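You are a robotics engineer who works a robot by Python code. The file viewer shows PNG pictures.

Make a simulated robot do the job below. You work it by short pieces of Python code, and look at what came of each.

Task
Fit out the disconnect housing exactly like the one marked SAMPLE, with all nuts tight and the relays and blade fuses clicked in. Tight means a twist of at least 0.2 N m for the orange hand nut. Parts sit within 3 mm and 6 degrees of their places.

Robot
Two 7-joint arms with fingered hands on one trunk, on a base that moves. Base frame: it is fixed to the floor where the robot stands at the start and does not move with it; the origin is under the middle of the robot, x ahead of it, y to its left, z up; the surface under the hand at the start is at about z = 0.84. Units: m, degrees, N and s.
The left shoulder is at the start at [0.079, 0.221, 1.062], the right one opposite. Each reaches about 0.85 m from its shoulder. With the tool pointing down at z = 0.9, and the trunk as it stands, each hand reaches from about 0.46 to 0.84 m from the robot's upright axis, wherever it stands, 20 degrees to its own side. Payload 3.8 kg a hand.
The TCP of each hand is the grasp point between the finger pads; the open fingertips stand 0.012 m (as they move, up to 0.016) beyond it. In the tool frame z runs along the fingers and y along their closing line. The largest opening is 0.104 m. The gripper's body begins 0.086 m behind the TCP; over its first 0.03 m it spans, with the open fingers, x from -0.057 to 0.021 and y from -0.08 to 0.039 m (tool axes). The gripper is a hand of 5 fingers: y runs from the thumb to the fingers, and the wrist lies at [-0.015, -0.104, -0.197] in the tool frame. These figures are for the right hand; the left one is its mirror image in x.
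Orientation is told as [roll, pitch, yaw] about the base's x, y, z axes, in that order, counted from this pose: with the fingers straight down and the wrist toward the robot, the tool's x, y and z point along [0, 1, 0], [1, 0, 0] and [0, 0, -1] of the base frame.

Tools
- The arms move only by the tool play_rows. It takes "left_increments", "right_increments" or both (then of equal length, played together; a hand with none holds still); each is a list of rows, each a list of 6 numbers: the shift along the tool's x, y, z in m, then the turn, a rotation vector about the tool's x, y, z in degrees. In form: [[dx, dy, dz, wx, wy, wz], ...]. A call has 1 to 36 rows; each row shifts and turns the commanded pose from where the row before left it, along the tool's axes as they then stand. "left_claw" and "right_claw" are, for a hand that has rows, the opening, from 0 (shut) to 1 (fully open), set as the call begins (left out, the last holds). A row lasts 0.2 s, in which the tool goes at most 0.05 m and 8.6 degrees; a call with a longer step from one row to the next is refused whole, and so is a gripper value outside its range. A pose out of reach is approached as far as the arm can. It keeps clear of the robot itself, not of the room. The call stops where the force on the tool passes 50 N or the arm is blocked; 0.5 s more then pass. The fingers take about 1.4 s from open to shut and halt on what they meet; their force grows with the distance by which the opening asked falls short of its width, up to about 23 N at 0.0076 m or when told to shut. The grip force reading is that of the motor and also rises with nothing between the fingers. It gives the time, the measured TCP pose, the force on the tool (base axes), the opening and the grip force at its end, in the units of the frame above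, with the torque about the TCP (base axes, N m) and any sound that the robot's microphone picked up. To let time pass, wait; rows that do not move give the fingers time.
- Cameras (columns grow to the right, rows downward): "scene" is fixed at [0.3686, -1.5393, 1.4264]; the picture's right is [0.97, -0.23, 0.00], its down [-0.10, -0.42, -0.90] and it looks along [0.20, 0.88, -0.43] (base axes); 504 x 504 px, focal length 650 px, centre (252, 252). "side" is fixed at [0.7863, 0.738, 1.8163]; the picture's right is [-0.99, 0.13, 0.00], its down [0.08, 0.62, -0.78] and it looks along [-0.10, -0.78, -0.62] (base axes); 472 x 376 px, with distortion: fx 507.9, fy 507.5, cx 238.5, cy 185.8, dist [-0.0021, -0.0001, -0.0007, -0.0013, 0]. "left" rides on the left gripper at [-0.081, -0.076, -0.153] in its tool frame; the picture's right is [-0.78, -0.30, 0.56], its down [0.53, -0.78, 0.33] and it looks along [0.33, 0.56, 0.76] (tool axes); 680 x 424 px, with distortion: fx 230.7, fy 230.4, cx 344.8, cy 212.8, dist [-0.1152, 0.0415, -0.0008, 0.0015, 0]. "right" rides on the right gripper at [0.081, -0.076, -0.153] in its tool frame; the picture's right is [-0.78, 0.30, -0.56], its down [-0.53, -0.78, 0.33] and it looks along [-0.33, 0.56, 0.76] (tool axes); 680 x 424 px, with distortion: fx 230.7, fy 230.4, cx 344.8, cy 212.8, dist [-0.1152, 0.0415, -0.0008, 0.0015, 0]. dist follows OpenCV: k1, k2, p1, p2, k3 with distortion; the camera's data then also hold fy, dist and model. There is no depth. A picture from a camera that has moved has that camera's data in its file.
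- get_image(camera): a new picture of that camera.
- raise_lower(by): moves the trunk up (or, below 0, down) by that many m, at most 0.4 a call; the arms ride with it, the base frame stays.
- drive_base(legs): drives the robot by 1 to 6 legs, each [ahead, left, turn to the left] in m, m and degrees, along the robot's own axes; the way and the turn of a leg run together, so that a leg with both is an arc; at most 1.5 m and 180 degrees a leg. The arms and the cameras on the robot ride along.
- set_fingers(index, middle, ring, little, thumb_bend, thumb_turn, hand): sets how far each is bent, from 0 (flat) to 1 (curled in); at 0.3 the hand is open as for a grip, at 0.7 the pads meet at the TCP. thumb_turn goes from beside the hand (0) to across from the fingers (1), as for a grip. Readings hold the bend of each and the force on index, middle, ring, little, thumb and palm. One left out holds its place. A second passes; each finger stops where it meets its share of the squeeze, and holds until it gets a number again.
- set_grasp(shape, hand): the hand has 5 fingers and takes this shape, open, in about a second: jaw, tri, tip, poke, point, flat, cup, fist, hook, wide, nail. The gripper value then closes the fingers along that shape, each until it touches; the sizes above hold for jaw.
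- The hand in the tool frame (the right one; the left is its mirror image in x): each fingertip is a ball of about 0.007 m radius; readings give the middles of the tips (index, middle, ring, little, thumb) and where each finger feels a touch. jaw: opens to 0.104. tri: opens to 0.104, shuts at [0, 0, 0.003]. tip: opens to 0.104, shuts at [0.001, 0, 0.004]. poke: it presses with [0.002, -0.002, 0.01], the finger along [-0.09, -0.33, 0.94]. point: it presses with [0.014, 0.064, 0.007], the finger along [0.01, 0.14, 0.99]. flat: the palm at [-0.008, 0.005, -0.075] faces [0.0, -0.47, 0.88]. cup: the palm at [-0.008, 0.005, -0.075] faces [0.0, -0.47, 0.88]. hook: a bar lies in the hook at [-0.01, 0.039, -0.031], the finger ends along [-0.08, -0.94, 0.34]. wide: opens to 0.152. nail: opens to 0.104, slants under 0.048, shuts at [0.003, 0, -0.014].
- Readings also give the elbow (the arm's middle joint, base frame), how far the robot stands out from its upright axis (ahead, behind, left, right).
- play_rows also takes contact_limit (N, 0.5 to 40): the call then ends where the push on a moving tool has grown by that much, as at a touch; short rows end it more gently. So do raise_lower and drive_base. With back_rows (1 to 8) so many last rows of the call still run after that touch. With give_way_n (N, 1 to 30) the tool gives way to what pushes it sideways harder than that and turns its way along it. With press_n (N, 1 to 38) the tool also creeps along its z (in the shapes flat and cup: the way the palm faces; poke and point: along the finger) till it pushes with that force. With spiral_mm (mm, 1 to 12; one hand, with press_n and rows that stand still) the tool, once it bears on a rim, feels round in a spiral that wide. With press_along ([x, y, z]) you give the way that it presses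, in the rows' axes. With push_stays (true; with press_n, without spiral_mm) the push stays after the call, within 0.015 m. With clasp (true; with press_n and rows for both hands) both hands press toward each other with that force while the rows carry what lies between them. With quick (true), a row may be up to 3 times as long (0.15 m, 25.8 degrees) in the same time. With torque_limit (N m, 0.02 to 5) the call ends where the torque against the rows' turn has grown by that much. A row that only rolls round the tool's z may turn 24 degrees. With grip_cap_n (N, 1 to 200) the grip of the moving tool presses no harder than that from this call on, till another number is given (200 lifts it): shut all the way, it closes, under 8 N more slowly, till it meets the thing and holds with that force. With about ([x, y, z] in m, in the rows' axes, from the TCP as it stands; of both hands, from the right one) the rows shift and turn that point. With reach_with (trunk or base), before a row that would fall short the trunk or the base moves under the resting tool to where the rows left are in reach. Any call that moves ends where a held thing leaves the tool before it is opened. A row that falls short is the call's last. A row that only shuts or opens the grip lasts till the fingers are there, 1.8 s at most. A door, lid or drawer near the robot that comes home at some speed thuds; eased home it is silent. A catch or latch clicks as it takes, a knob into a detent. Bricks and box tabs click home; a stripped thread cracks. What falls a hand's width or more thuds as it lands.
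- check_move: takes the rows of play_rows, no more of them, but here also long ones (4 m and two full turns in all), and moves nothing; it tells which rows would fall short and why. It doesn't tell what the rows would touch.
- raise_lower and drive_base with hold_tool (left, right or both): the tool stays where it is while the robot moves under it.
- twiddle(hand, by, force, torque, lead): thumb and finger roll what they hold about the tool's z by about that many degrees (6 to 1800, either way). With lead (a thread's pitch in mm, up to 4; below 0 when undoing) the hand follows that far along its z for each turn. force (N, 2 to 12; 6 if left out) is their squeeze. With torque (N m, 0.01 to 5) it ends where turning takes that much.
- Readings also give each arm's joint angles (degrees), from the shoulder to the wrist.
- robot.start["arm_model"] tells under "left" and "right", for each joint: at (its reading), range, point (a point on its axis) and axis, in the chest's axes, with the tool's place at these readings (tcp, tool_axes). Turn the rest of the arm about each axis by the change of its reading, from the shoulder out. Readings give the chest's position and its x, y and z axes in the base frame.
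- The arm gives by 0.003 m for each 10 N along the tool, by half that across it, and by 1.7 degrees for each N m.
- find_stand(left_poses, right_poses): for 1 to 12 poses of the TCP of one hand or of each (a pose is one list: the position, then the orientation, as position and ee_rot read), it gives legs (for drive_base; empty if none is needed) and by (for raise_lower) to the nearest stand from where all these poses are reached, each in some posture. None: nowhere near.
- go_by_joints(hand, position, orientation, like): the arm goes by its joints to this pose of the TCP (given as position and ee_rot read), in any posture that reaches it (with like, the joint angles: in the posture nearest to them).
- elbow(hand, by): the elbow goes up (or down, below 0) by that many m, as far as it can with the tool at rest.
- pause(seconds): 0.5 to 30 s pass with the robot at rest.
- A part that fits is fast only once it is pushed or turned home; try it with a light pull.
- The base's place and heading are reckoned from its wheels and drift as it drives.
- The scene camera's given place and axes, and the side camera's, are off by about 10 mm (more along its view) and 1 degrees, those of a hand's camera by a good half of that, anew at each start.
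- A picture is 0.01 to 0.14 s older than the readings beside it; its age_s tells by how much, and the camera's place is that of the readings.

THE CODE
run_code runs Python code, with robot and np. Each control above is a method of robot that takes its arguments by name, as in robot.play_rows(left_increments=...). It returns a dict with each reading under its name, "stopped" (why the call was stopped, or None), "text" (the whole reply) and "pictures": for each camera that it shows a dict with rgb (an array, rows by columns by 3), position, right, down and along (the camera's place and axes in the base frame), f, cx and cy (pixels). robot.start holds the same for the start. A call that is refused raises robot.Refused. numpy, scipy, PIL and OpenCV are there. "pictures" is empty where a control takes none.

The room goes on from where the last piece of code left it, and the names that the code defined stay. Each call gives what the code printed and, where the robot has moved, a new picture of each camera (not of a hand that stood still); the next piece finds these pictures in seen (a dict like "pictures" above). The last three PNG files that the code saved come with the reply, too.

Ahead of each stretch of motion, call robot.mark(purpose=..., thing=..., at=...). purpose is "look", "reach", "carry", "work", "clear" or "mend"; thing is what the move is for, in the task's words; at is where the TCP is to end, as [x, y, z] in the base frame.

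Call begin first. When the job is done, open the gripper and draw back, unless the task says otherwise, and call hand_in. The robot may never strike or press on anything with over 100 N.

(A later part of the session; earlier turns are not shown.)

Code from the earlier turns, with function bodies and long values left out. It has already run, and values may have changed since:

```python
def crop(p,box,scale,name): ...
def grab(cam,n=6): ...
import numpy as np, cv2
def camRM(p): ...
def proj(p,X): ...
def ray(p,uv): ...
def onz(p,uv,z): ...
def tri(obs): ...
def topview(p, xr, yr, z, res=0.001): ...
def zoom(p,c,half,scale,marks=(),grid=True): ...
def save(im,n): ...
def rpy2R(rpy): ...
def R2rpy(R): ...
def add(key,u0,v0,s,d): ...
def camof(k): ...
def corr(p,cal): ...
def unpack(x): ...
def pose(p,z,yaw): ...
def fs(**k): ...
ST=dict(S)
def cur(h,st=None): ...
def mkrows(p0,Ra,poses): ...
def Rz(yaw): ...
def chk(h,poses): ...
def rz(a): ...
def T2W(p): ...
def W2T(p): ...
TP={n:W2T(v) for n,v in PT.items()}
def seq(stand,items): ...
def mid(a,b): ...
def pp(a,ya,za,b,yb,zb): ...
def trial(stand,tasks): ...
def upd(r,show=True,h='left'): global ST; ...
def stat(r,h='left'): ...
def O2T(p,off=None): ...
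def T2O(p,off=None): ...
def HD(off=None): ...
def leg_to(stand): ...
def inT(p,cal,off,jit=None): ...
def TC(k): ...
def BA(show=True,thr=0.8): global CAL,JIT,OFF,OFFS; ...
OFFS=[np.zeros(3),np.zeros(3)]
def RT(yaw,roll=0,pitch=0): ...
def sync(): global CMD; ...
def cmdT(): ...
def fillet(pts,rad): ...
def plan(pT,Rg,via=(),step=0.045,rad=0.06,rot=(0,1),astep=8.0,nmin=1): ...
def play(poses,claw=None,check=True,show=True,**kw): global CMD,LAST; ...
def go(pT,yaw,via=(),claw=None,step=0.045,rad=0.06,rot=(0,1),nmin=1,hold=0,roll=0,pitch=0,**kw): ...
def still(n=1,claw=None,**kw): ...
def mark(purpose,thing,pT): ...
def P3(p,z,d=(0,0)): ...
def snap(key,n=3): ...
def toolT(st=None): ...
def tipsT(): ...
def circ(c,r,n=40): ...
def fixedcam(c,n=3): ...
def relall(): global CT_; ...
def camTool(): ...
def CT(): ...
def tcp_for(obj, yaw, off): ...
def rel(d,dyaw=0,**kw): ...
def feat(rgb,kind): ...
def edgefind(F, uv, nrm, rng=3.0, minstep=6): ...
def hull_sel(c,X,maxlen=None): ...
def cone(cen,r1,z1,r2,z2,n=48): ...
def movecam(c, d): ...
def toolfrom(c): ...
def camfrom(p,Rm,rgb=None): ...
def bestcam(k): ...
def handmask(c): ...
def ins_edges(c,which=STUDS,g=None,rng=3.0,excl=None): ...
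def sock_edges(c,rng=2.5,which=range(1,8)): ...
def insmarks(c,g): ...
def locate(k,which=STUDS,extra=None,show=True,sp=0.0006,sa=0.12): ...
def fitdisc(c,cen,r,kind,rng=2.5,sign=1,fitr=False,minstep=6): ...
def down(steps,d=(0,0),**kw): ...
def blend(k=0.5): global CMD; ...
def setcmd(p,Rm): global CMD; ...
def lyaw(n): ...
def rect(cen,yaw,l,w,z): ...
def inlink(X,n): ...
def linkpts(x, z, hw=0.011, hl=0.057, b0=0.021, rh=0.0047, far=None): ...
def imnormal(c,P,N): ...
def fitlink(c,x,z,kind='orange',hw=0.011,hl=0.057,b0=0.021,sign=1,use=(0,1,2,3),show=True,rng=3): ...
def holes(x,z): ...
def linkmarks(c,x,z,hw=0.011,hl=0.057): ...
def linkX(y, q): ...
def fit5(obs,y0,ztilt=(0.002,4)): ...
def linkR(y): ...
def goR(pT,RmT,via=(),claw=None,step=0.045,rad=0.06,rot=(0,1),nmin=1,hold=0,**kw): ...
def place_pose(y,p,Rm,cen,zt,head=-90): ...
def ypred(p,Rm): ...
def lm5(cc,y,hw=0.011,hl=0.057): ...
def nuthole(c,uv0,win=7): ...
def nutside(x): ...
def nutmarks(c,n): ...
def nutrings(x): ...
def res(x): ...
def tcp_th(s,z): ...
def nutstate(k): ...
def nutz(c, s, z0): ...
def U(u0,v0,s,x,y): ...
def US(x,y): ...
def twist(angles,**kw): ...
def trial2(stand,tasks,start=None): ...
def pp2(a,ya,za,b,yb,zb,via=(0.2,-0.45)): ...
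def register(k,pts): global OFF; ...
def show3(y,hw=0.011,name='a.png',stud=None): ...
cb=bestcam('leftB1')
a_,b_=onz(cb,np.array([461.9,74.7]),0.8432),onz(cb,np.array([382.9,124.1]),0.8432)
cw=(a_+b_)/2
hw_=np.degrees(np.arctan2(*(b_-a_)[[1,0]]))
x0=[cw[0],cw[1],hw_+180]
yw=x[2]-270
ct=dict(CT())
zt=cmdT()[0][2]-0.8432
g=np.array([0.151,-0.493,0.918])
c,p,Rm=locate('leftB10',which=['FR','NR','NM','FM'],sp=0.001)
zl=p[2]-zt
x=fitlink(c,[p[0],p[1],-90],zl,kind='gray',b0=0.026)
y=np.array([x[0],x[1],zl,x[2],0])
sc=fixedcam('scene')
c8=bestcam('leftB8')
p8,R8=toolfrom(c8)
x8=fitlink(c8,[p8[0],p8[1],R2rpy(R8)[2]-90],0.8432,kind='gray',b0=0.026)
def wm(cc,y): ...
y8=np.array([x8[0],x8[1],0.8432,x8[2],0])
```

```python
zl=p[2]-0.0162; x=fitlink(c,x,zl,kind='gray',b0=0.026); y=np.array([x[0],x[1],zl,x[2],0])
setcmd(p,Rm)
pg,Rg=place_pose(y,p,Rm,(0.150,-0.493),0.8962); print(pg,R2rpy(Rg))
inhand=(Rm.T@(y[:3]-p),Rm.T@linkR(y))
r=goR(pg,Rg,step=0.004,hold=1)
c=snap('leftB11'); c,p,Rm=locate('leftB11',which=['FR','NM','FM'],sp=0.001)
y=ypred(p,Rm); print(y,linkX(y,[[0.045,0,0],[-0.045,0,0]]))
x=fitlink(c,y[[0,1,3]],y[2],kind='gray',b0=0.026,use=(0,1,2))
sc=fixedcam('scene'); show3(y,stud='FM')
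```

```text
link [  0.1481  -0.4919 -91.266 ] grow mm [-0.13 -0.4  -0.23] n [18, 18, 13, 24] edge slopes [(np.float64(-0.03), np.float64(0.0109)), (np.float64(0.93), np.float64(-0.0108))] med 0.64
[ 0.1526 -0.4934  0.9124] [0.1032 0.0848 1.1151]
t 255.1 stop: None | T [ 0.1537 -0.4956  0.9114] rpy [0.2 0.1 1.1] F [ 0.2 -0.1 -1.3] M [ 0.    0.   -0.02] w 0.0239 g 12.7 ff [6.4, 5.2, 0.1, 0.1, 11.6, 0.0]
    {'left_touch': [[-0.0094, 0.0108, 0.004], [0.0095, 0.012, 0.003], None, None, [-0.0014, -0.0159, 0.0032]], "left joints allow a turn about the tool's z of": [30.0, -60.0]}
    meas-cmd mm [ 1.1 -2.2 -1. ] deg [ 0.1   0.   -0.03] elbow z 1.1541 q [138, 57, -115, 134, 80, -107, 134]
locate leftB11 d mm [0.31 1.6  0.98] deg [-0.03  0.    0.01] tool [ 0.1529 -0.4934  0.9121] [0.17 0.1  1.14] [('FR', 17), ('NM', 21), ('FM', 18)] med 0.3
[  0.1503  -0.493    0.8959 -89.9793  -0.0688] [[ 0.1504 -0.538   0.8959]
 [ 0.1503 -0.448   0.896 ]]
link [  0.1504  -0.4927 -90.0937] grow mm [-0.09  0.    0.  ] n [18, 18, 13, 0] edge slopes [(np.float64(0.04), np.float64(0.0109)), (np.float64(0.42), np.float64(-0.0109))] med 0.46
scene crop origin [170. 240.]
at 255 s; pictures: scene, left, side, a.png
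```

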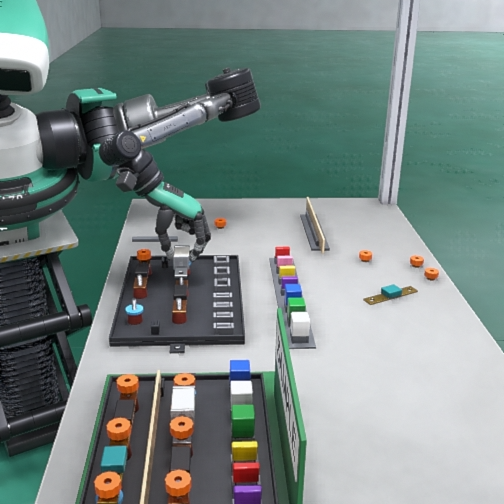

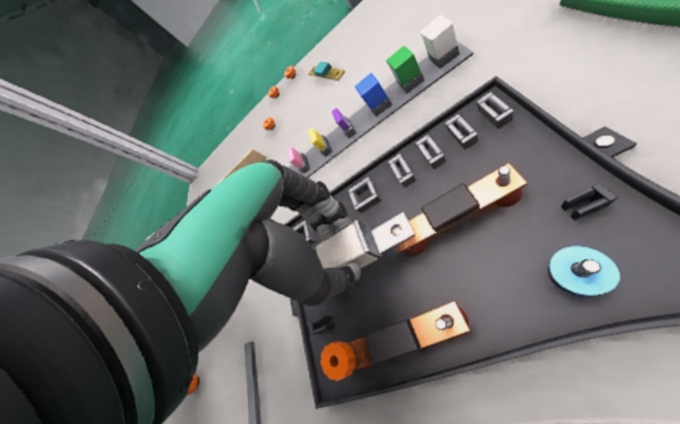

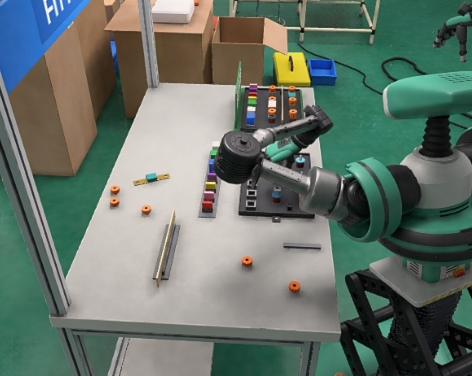

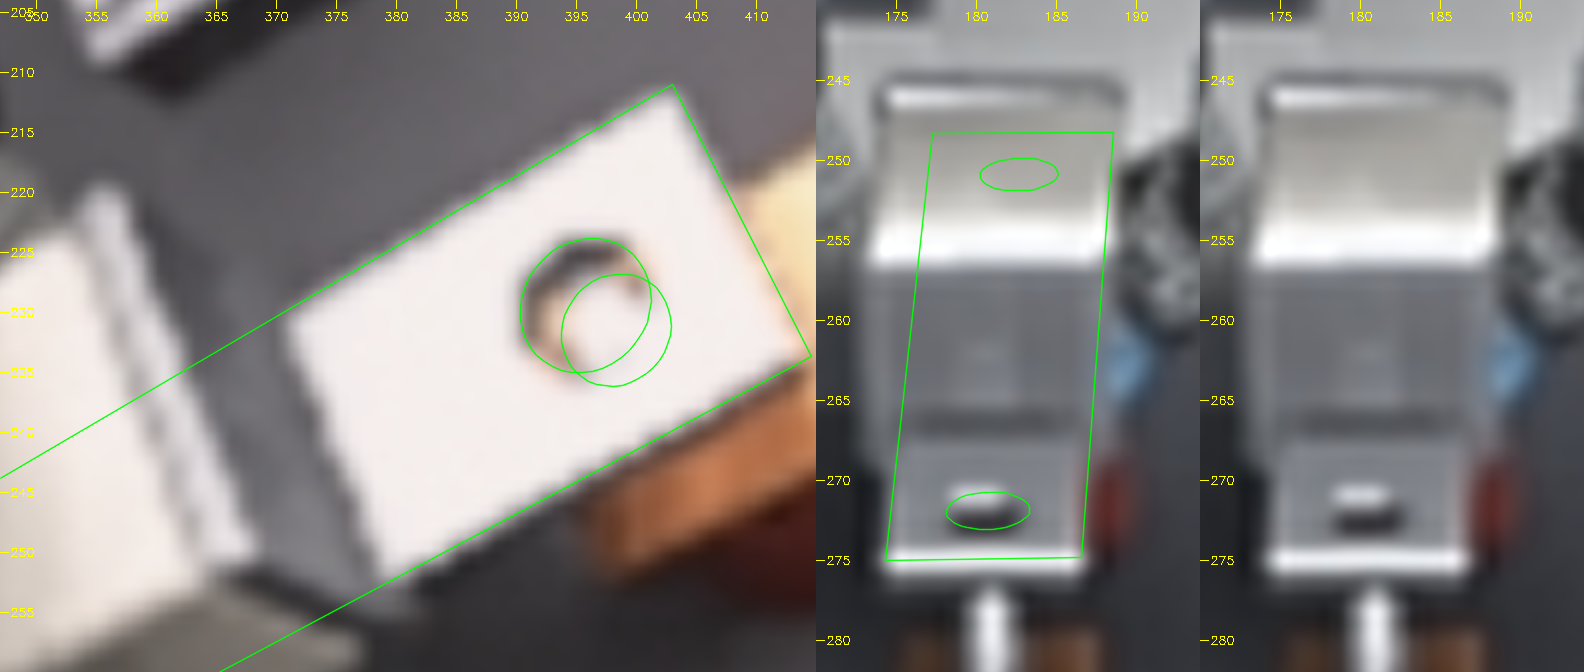

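```python
OFFS[-1]=OFFS[-1]+[0.0005,0.0013,0]; OFF=OFFS[-1]
setcmd(p,Rm)
r=down([1,1,1,1,1,1,2,3,3.5,3,1.5,0.8,0.6],d=(-0.0003,0.0),contact_limit=3)
c=snap('leftB12'); c,p,Rm=locate('leftB12',which=['FR','NM'],sp=0.001); y=ypred(p,Rm); print(y)
sc=fixedcam('scene'); show3(y)
```

```text
t 258.1 stop: stopped in row 12 (left hand): the force on the tool changed by as much as was asked; the commanded pose now lies on the row's line, as far along as the tool got | T [ 0.1542 -0.4929  0.8933] rpy [0.1 0.1 1.1] F [ 0.7  0.  -1.2] M [ 0.01  0.   -0.01] w 0.0212 g 13.3 ff [7.2, 4.8, 0.0, 0.1, 11.8, 0.0]
    {'left_touch': [[-0.0083, 0.0108, 0.0038], [0.0089, 0.0105, 0.0028], None, None, [0.0, -0.0171, 0.0032]], "left joints allow a turn about the tool's z of": [30.0, -40.0], 'stopped in row 12 (left hand)': "the force on the tool changed by as much as was asked; the commanded pose now lies on the row's line, as far along as the tool got"}
    meas-cmd mm [1.5 0.4 1.6] deg [-0.07  0.01 -0.05] elbow z 1.1457 q [136, 57, -116, 135, 78, -106, 135]
locate leftB12 d mm [0.66 0.24 1.22] deg [-0.04 -0.    0.01] tool [ 0.1533 -0.4934  0.8943] [0.1  0.14 1.1 ] [('FR', 17), ('NM', 22)] med 0.19
[  0.1507  -0.4931   0.8781 -90.0148   0.0051]
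scene crop origin [170. 249.]
at 258 s; pictures: scene, left, side, a.png
```

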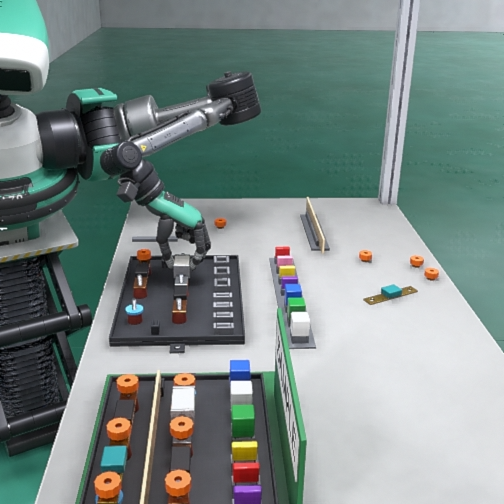

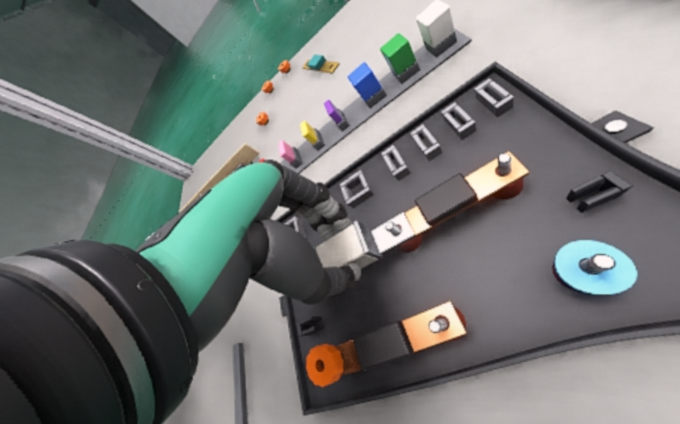

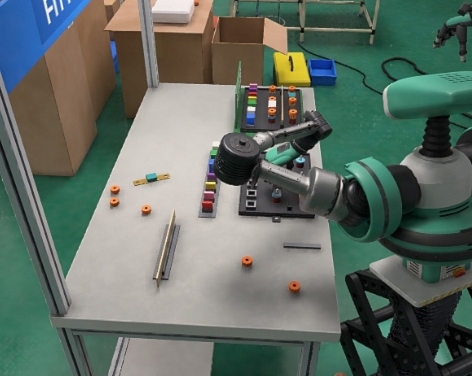

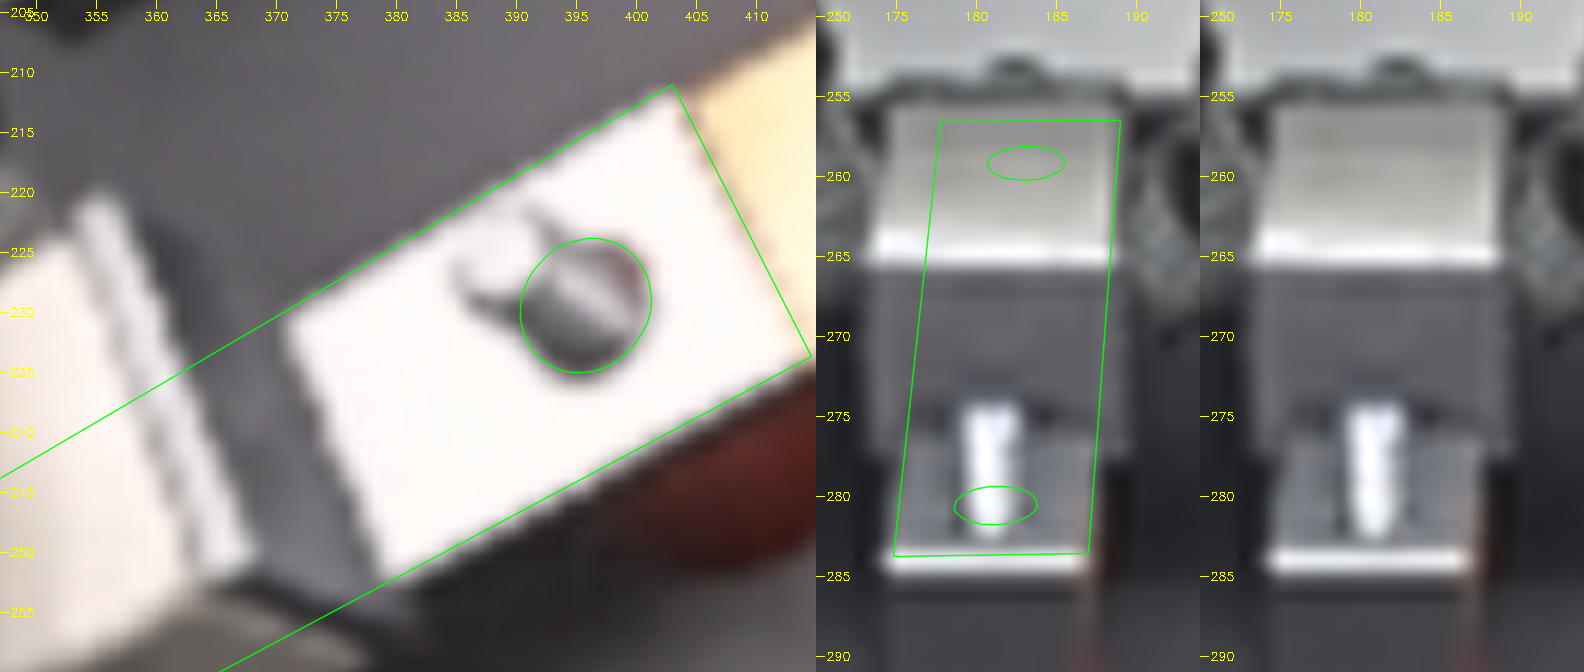

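```python
setcmd(p,Rm)
cb=bestcam('leftB7')
a_,b_=onz(cb,np.array([440.5,42.2]),0.8432),onz(cb,np.array([376.5,84.5]),0.8432); print(a_,b_,np.linalg.norm(a_-b_),TP['TEa'],TP['TEb'])
ctl=(a_+b_)/2; ht=np.degrees(np.arctan2(*(b_-a_)[[1,0]]))
NB={n:onz(cb,nuthole(cb,uv,win=5),0.857) for n,uv in dict(n4=(396.8,162.7),n5=(326.3,151.3),n6=(329.2,116.7)).items()}; print(NB)
for z in(0.852,0.855,0.858): print(z,[(rz(-ht)@(onz(cb,U(310,25,6,*uv),z)-ctl))[:2].round(4).tolist() for uv in((480,208),(608,117),(648,178),(520,268))])
mark('clear','white fuse link',P3(p,0.94))
r=still(2,claw=0.42,show=False)
yt=ht-90; g=P3(ctl,0.878)
mark('reach','teal fuse link',P3(g,0.853))
r=go(g,yt,via=[P3(p,0.955),P3(g,0.945)],rad=0.05,step=0.046,rot=(0.15,0.85),hold=1,claw=0.40)
c=snap('leftB13'); c=bestcam('leftB13'); p,Rm=toolfrom(c)
x0=[ctl[0],ctl[1],ht+180]
x=fitlink(c,x0,0.8432,b0=0.019)
save(zoom(c,(372,252),(70,50),7,linkmarks(c,x,0.8432)),'a.png')
```

```text
[ 0.5016 -0.5551  0.8432] [ 0.5833 -0.5171  0.8432] 0.09017192669202193 [ 0.5021 -0.5548  0.8429] [ 0.5838 -0.517   0.8429]
{'n4': array([ 0.5275, -0.3811,  0.857 ]), 'n5': array([ 0.6282, -0.4096,  0.857 ]), 'n6': array([ 0.6413, -0.4674,  0.857 ])}
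0.852 [[0.0155, -0.017], [-0.0155, -0.0179], [-0.0156, 0.0087], [0.0138, 0.0102]]
0.855 [[0.0155, -0.0122], [-0.0151, -0.013], [-0.0152, 0.0131], [0.0138, 0.0146]]
0.858 [[0.0154, -0.0073], [-0.0146, -0.0082], [-0.0147, 0.0175], [0.0138, 0.019]]
t 263.3 stop: None | T [ 0.5409 -0.5337  0.8792] rpy [  0.1  -0.3 -65. ] F [ 0.  -0.3  0.2] M [-0.02 -0.02  0.01] w 0.0413 g 0.1 ff [0.0, 0.0, 0.0, 0.0, 0.1, 0.1]
    {"left joints allow a turn about the tool's z of": [20.0, -100.0]}
    meas-cmd mm [-1.6  2.4  1.2] deg [-0.26 -0.18  0.08] elbow z 1.0907 q [119, 66, -112, 53, 113, -51, -21]
link [  0.5415  -0.5354 205.0169] grow mm [-0.05  0.01  0.3 ] n [23, 23, 13, 24] edge slopes [(np.float64(0.43), np.float64(0.0109)), (np.float64(-0.7), np.float64(-0.011))] med 0.31
at 263 s; pictures: scene, left, side, a.png
```

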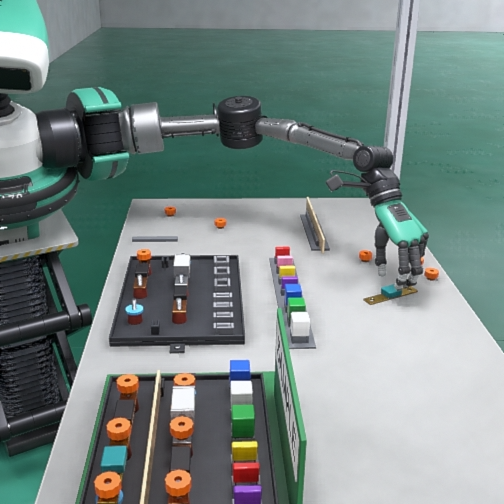

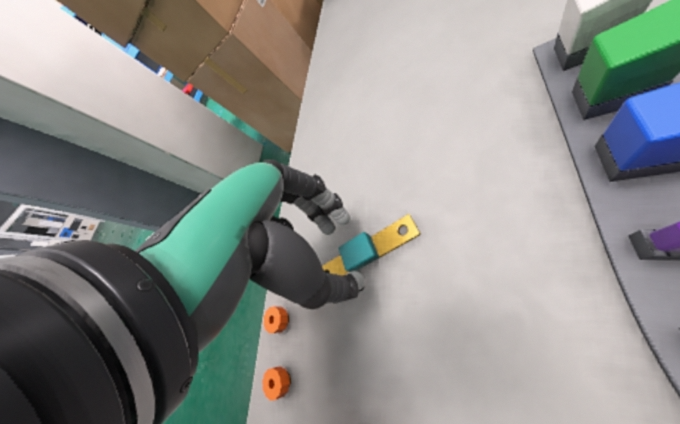

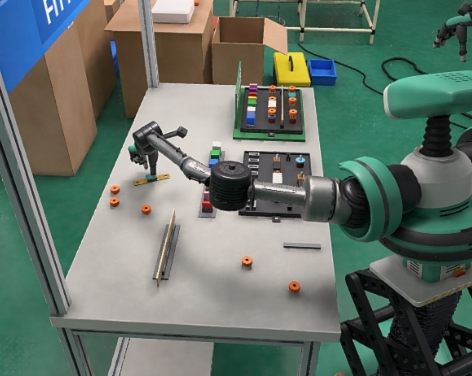

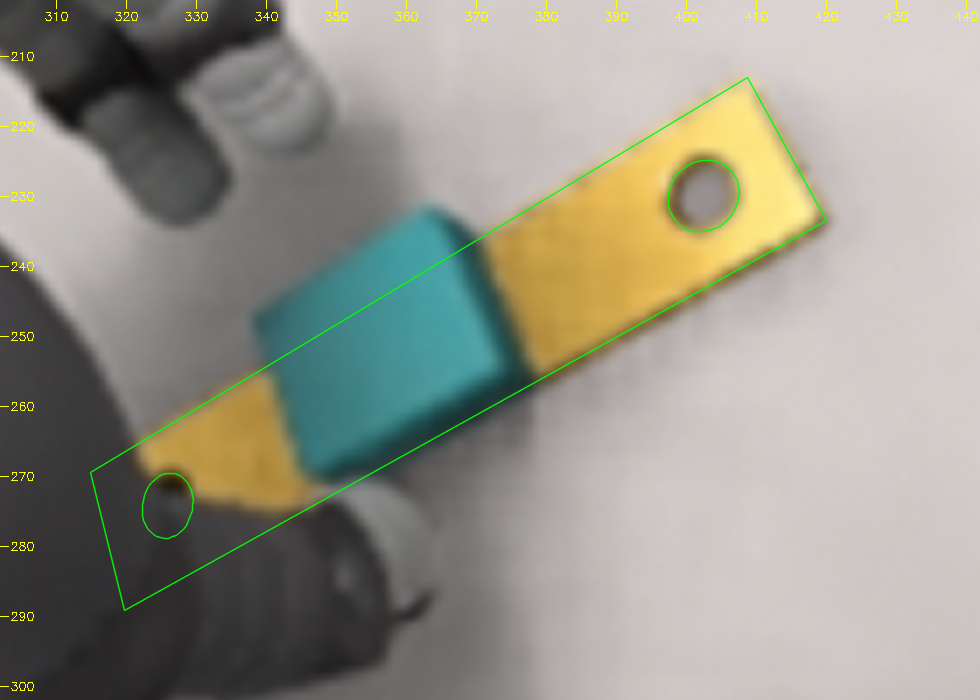

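```python
setcmd(p,Rm)
yt=x[2]-270; g=P3(tcp_for(x,yt,(0.0,-0.0005)),0.8535); print(yt)
r=go(g,yt,via=[P3(g,0.866)],step=0.009,rad=0.006,hold=1)
c=snap('leftB14'); c8=bestcam('leftB14'); p8,R8=toolfrom(c8); zt=p8[2]-0.8432; print(zt)
r=still(5,claw=0.0,grip_cap_n=12); print(ST['left_fingertips'])
assert ST['left_width']>0.017
p=cmdT()[0]
g=np.array([0.076,-0.583,0.912])
mark('carry','teal fuse link',P3(g,0.886))
r=go(g,0,via=[P3(p,0.94),P3(g,0.94)],rad=0.04,step=0.036,rot=(0.15,0.85),hold=1); print(ST['left_fingertips'])
c=snap('leftB15'); c,p,Rm=locate('leftB15',which=['FR','NR','NM','FM'],sp=0.001)
zl=p[2]-zt
x=fitlink(c,[p[0],p[1],-90],zl,b0=0.019); y=np.array([x[0],x[1],zl,x[2],0])
sc=fixedcam('scene'); show3(y,stud='NR')
print(proj(sc,linkX(y,[[0.057,0,-0.0015],[0.015,0,0],[-0.057,0,0],[0.015,0,0.012],[-0.015,0,0.012]])))
```

```text
-64.98306436741888
t 264.2 stop: None | T [ 0.5431 -0.5367  0.8542] rpy [  0.2   0.4 -65.1] F [0.6 0.5 0.3] M [ 0.02 -0.01  0.01] w 0.0413 g 0.0 ff [0.0, 0.1, 0.0, 0.1, 0.0, 0.1]
    {"left joints allow a turn about the tool's z of": [20.0, -100.0]}
    meas-cmd mm [ 1.4 -0.8  0.7] deg [ 0.44 -0.08 -0.13] elbow z 1.0812 q [115, 64, -112, 51, 114, -49, -22]
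0.009805924018419399
t 266.2 stop: None | T [ 0.5432 -0.5365  0.8543] rpy [  0.3   0.3 -65.1] F [-0.1 -0.3  0.3] M [-0.01  0.04  0.03] w 0.0199 g 12.4 ff [7.0, 5.4, 0.1, 0.0, 12.2, 0.1]
    {'left_mean force': [0.15, 0.21, 0.23], 'left_touch': [[-0.0088, 0.0129, 0.0048], [0.0091, 0.0129, 0.0039], None, None, [0.0, -0.0129, 0.0027]], 'right_mean force': [-0.02, 0.04, -0.06], "left joints allow a turn about the tool's z of": [20.0, -100.0]}
    meas-cmd mm [ 1.6 -0.6  0.8] deg [ 0.37 -0.21 -0.13] elbow z 1.0812 q [115, 64, -112, 51, 114, -49, -22]
[[-0.0092, 0.0168, 0.0032], [0.0093, 0.0181, 0.0041], [0.0248, -0.006, -0.0638], [0.0358, -0.0068, -0.0693], [0.0001, -0.0179, 0.0034]]
t 270.2 stop: None | T [ 0.0766 -0.5852  0.9146] rpy [ 0.1 -0.2 -0.1] F [-0.2 -0.6 -0.7] M [ 0.01 -0.01 -0.03] w 0.0199 g 11.9 ff [6.5, 5.6, 0.0, 0.0, 12.1, 0.0]
    {'left_touch': [[-0.0091, 0.0126, 0.0048], [0.0083, 0.0127, 0.0027], None, None, [0.0003, -0.0135, 0.0035]], "left joints allow a turn about the tool's z of": [290.0, -60.0]}
    meas-cmd mm [ 0.6 -2.2  2.6] deg [ 0.07 -0.21 -0.11] elbow z 1.1935 q [137, 30, -114, 116, 90, -102, 141]
[[-0.0092, 0.0168, 0.0032], [0.0093, 0.0181, 0.0041], [0.0244, -0.0048, -0.065], [0.0366, -0.0059, -0.0696], [0.0001, -0.0179, 0.0034]]
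locate leftB15 d mm [ 0.18 -0.46 -0.38] deg [-0.01  0.02 -0.02] tool [ 0.0763 -0.5851  0.9135] [ 0.14 -0.15 -0.05] [('FR', 26), ('NR', 20)] med 0.24
link [  0.0756  -0.5869 -91.796 ] grow mm [0.64 0.08 0.96] n [23, 23, 13, 16] edge slopes [(np.float64(2.36), np.float64(0.0117)), (np.float64(-1.67), np.float64(-0.0115))] med 1.39
scene crop origin [124. 260.]
[[131.4939 297.9226]
 [134.9219 285.1931]
 [140.3739 266.5223]
 [134.4914 278.9759]
 [136.8595 271.0499]]
at 270 s; pictures: scene, left, side, a.png
```

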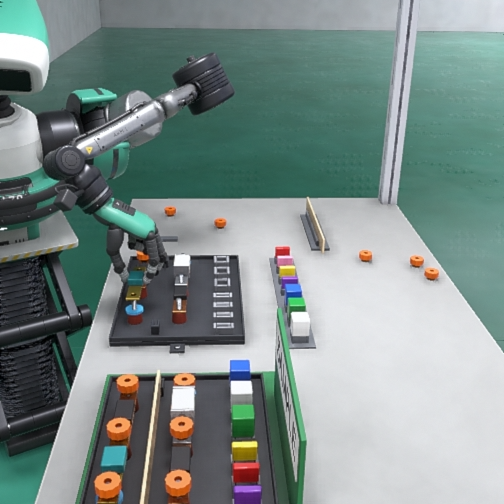

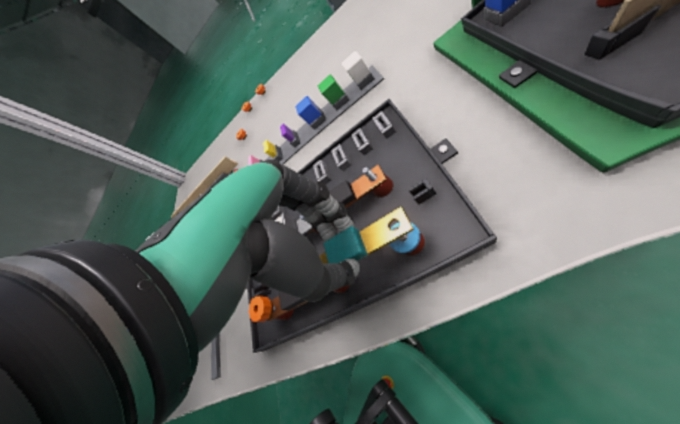

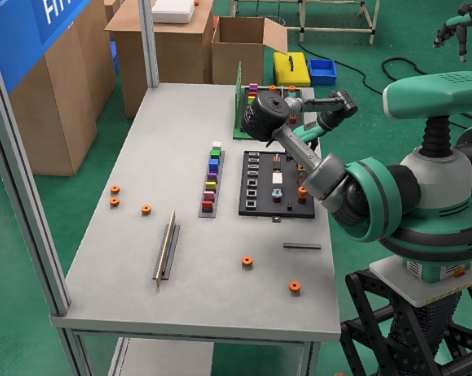

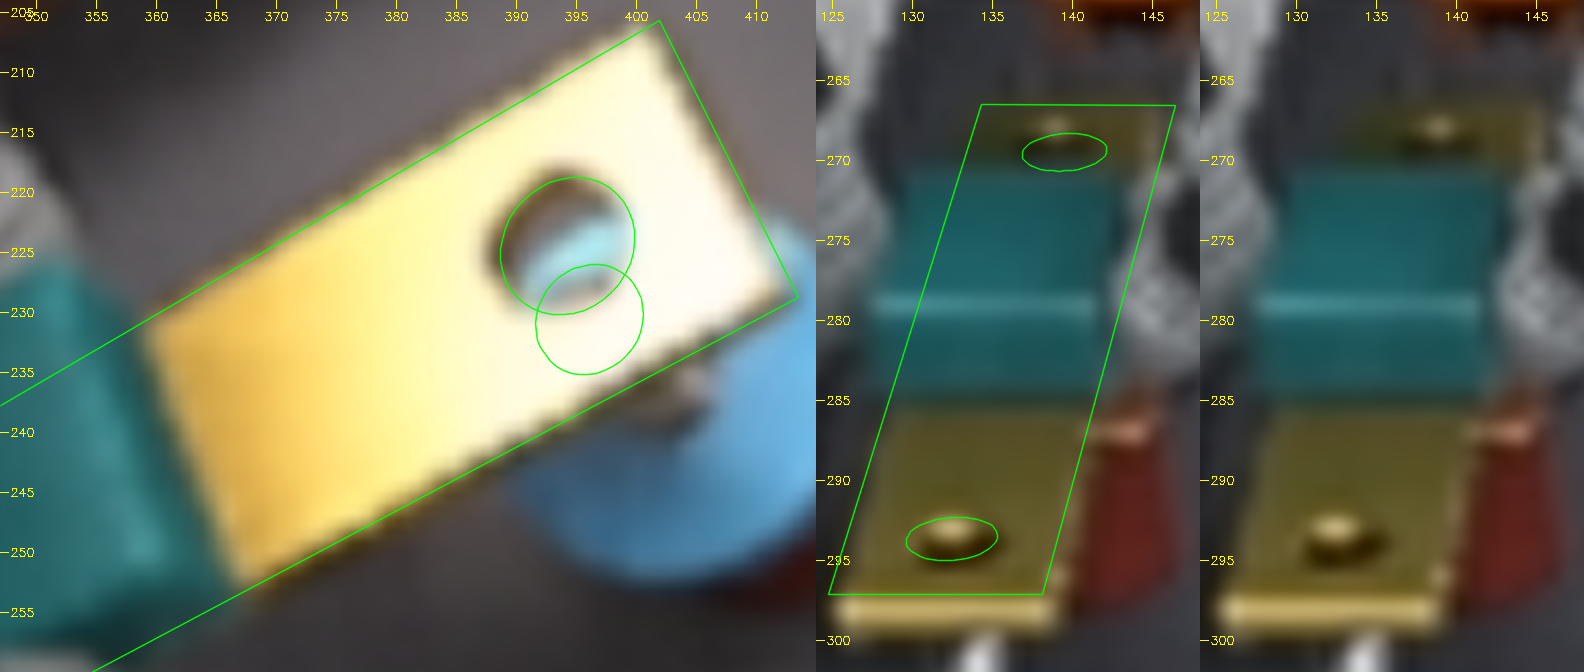

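```python
fitlink(c,x,zl,kind='gray',b0=0.019,use=(0,1,2))
obs=[(c,(0.045,0,0),(393.4,224.1),0.25),(c,(0.015,0,0),(362.6,241.7),0.4),
 (sc,(0.057,0,-0.0015),(132.0,298.0),(0.3,0.6)),(sc,(-0.057,0,0),(139.3,266.3),(0.5,0.8)),(sc,(-0.045,0,0),(138.8,268.7),(0.4,0.6)),(sc,(0.015,0,0),(134.9,285.4),(0.6,0.6)),(sc,(0.045,0,0),(132.9,293.7),(0.4,0.5))]
y=fit5(obs,y)
setcmd(p,Rm)
pg,Rg=place_pose(y,p,Rm,(0.075,-0.583),0.8962); print(pg,R2rpy(Rg))
inhand=(Rm.T@(y[:3]-p),Rm.T@linkR(y))
r=goR(pg,Rg,step=0.004,hold=1)
c=snap('leftB16'); c,p,Rm=locate('leftB16',which=['FR','NR'],sp=0.001)
y=ypred(p,Rm); print(y,linkX(y,[[0.045,0,0],[-0.045,0,0]]))
sc=fixedcam('scene'); show3(y,stud='NR')
```

```text
link [  0.0756  -0.586  -90.9949] grow mm [-0.29 -0.    0.  ] n [23, 23, 13, 0] edge slopes [(np.float64(0.16), np.float64(0.0107)), (np.float64(-0.05), np.float64(-0.0107))] med 0.31
fit5 [  0.0754  -0.5864   0.904  -90.587   -0.6606] res [ 0.3 -0.3 -0.   0.9  0.4 -0.1  0.5 -0.5  0.1  0.4  0.1 -0.7  0.1 -0.2  0.2 -0.2] sd [0.0003 0.0002 0.0005 0.3397 0.5999]
 holes [[0.0749, -0.6314, 0.9035], [0.0758, -0.5414, 0.9046]]
[ 0.076  -0.5816  0.9056] [-0.5231 -0.1458  0.5428]
t 271.0 stop: None | T [ 0.0756 -0.58    0.906 ] rpy [-0.3  0.   0.5] F [ 0.2 -1.4 -0.2] M [-0.02  0.03  0.02] w 0.0199 g 11.6 ff [6.4, 5.6, 0.0, 0.1, 12.1, 0.1]
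    {'left_touch': [[-0.0087, 0.0136, 0.004], [0.009, 0.0136, 0.0033], None, None, [0.0004, -0.0129, 0.0028]], "left joints allow a turn about the tool's z of": [300.0, -60.0]}
    meas-cmd mm [-0.3  1.5  0.4] deg [ 0.24  0.11 -0.05] elbow z 1.192 q [136, 30, -114, 118, 89, -101, 142]
locate leftB16 d mm [ 0.61 -1.09 -0.17] deg [-0.01  0.    0.  ] tool [ 0.0766 -0.582   0.905 ] [-0.36 -0.03  0.45] [('FR', 27), ('NR', 21)] med 0.24
[  0.0756  -0.5833   0.8955 -90.093   -0.1635] [[ 0.0755 -0.6283  0.8954]
 [ 0.0757 -0.5383  0.8957]]
scene crop origin [125. 263.]
at 271 s; pictures: scene, left, side, a.png
```

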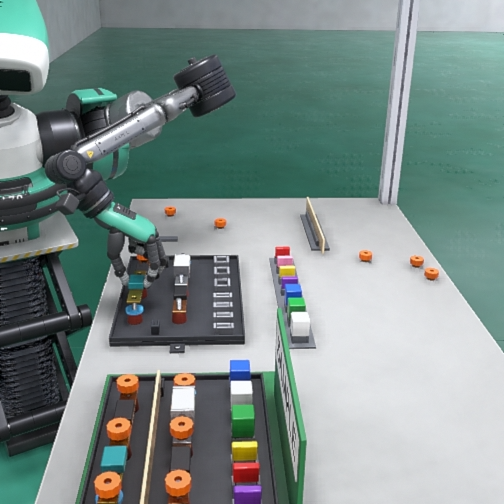

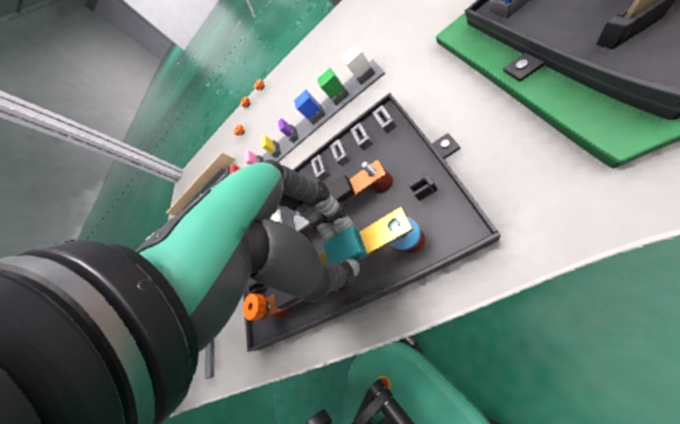

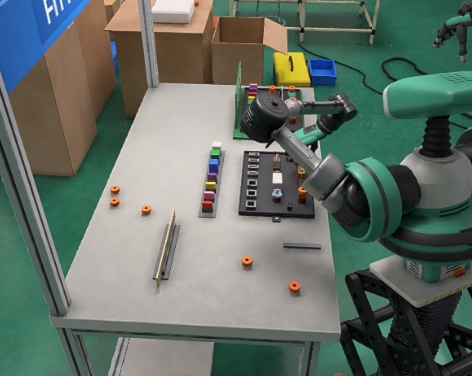

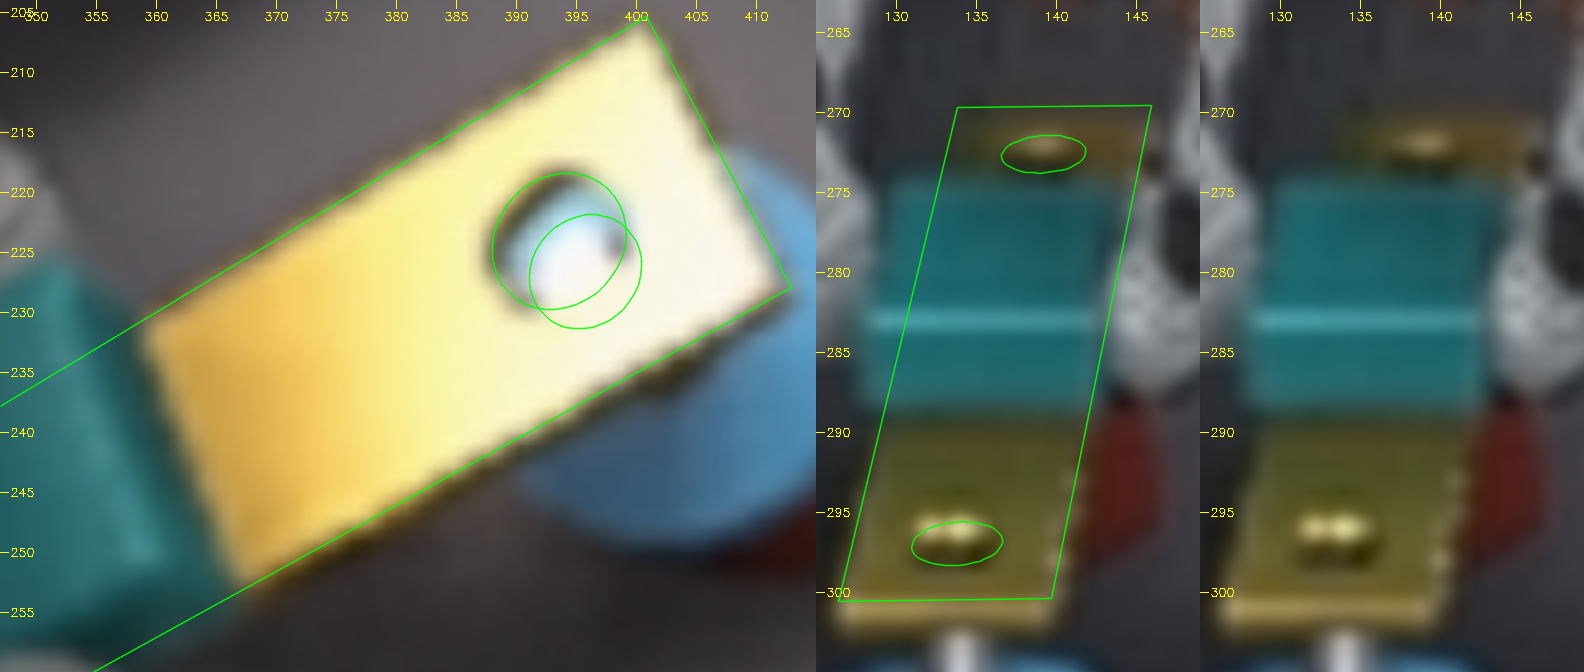

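```python
setcmd(p,Rm)
r=down([0.8,1,1,1,1,1,2,3,3.5,2.5,1.2,0.8,0.6],d=(-0.0005,0.0003),contact_limit=3)
c=snap('leftB17'); c,p,Rm=locate('leftB17',which=['FR','NR'],sp=0.001); y=ypred(p,Rm); print(y)
sc=fixedcam('scene'); show3(y)
```

```text
t 274.1 stop: stopped in row 13 (left hand): the force on the tool changed by as much as was asked; the commanded pose now lies on the row's line, as far along as the tool got | T [ 0.0756 -0.5813  0.8886] rpy [-0.3  0.   0.4] F [-0.2 -0.   0.7] M [-0.    0.01  0.03] w 0.0199 g 12.1 ff [6.8, 5.7, 0.1, 0.1, 12.2, 0.1]
    {'left_touch': [[-0.0084, 0.013, 0.0039], [0.009, 0.0124, 0.0027], None, None, [0.0004, -0.013, 0.0032]], "left joints allow a turn about the tool's z of": [300.0, -40.0], 'stopped in row 13 (left hand)': "the force on the tool changed by as much as was asked; the commanded pose now lies on the row's line, as far along as the tool got"}
    meas-cmd mm [-0.4  0.4  3. ] deg [ 0.06  0.02 -0.06] elbow z 1.1853 q [134, 30, -115, 118, 87, -100, 144]
locate leftB17 d mm [ 0.66 -0.36 -0.16] deg [-0.01 -0.    0.  ] tool [ 0.0763 -0.581   0.8878] [-0.35 -0.07  0.43] [('FR', 25), ('NR', 21)] med 0.26
[  0.0753  -0.5824   0.8783 -90.1088  -0.1751]
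scene crop origin [125. 272.]
at 274 s; pictures: scene, left, side, a.png
```

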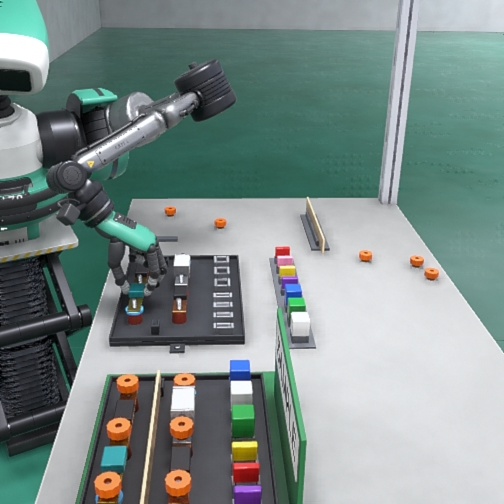

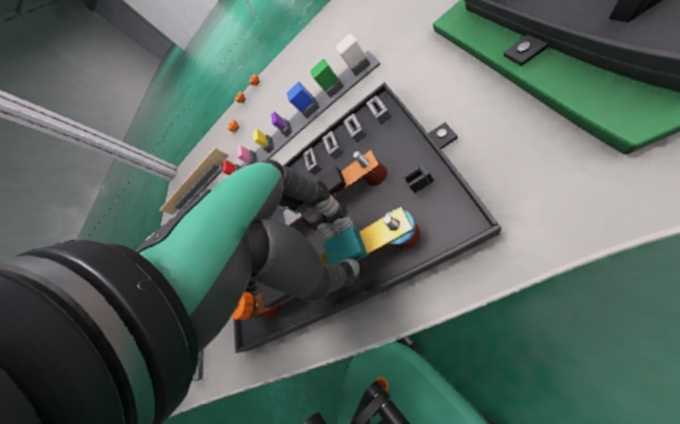

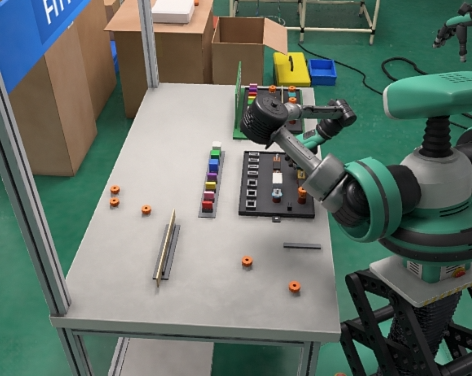

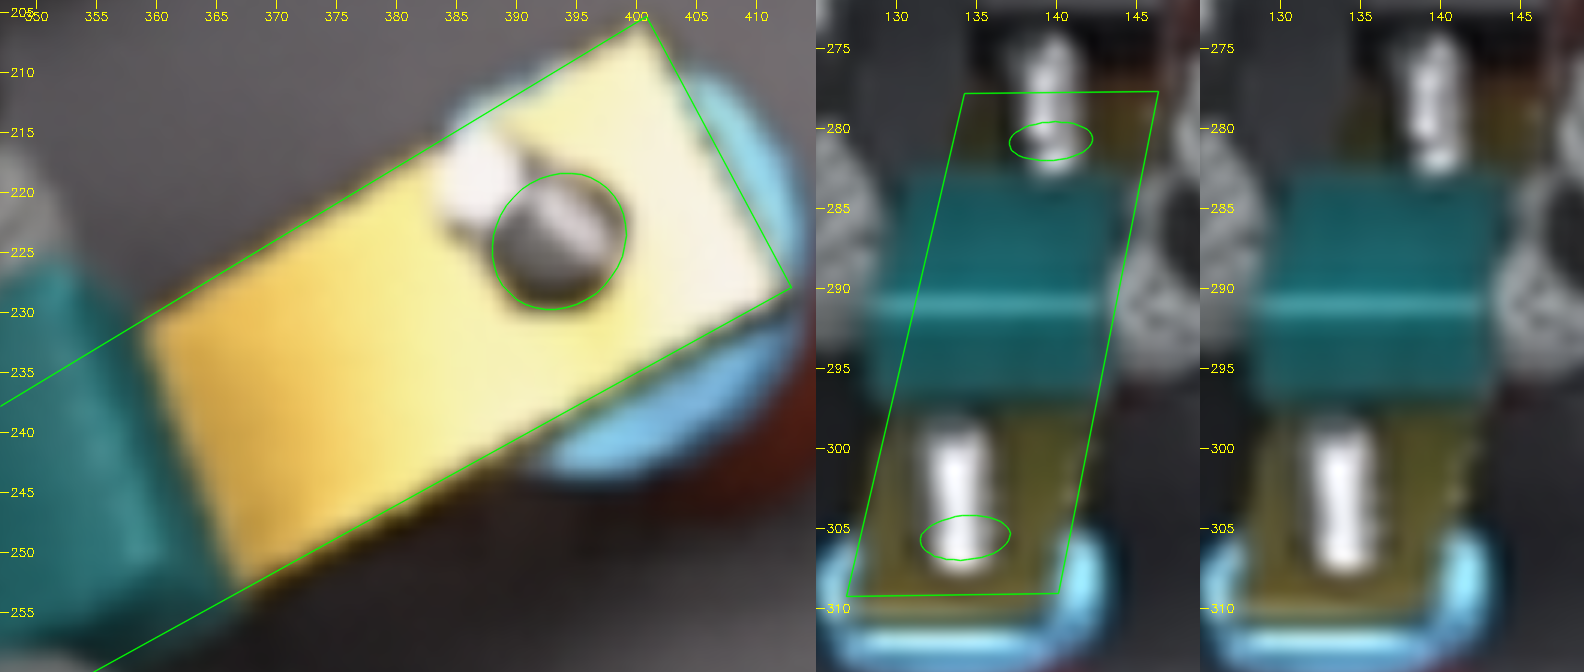

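```python
setcmd(p,Rm)
mark('clear','teal fuse link',P3(p,0.94))
r=still(2,claw=0.40,show=False)
n=NB['n4']; yn=-20
r=go([0.16,-0.56,0.955],-5,via=[P3(p,0.95)],rad=0.04,step=0.035,rot=(0.3,1),show=False)
mark('reach','hand nut',P3(n,0.8548))
r=upd(robot.set_grasp(shape='tip',hand='left'),False)
c=snap('leftB18'); c,p,Rm=locate('leftB18',which=['FR','NR','NM'],sp=0.001); setcmd(p,Rm)
save(zoom(c,(420,260),(130,110),4.5),'b.png')
g=P3(n,0.872)
r=go(g,yn,via=[P3(g,0.94)],rad=0.06,step=0.046,rot=(0.0,0.8),hold=1,claw=0.40)
c=snap('leftB19'); c=bestcam('leftB19'); p,Rm=toolfrom(c); setcmd(p,Rm)
uv=nuthole(c,proj(c,n)); n=onz(c,uv,0.857); print(uv,n)
g=P3(tcp_for(n,yn,(0.0,-0.0005)),0.8545)
r=go(g,yn,via=[P3(g,0.864)],step=0.007,rad=0.005,hold=1)
c=snap('leftB20'); uv=nuthole(c,(339,247)); no=onz(CT(),uv,-0.0022); print(uv,no,ST['left_fingertips'][0],ST['left_fingertips'][4])
```

```text
locate leftB18 d mm [-0.76 -0.49  0.35] deg [-0.03 -0.    0.36] tool [ 0.1585 -0.5602  0.9549] [-0.05  0.09 -4.64] [('FR', 21), ('NR', 26), ('NM', 17)] med 0.71
t 282.3 stop: None | T [ 0.53   -0.3799  0.8716] rpy [ -0.1   0.1 -20.1] F [-0.5  0.4 -0.3] M [ 0.01  0.03 -0.01] w 0.042 g 0.1 ff [0.0, 0.1, 0.0, 0.0, 0.0, 0.0]
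    {"left joints allow a turn about the tool's z of": [100.0, -110.0]}
    meas-cmd mm [ 2.5  1.3 -0.4] deg [-0.04  0.14 -0.11] elbow z 1.0468 q [134, 96, -115, 92, 63, -66, 43]
[352.1876 250.5128] [ 0.5276 -0.3826  0.857 ]
t 283.3 stop: None | T [ 0.5291 -0.3821  0.8553] rpy [ -0.1   0.1 -20. ] F [-0.2  0.2  1. ] M [-0.02  0.01 -0.03] w 0.042 g 0.0 ff [0.0, 0.0, 0.0, 0.1, 0.0, 0.0]
    {"left joints allow a turn about the tool's z of": [100.0, -110.0]}
    meas-cmd mm [1.  0.7 0.8] deg [-0.04  0.14 -0.01] elbow z 1.0459 q [132, 95, -116, 92, 62, -64, 45]
[338.8849 249.3501] [ 0.0007 -0.0017 -0.0022] [-0.0004, 0.0282, 0.0035] [-0.0001, -0.0288, 0.0033]
at 283 s; pictures: scene, left, side, b.png
```

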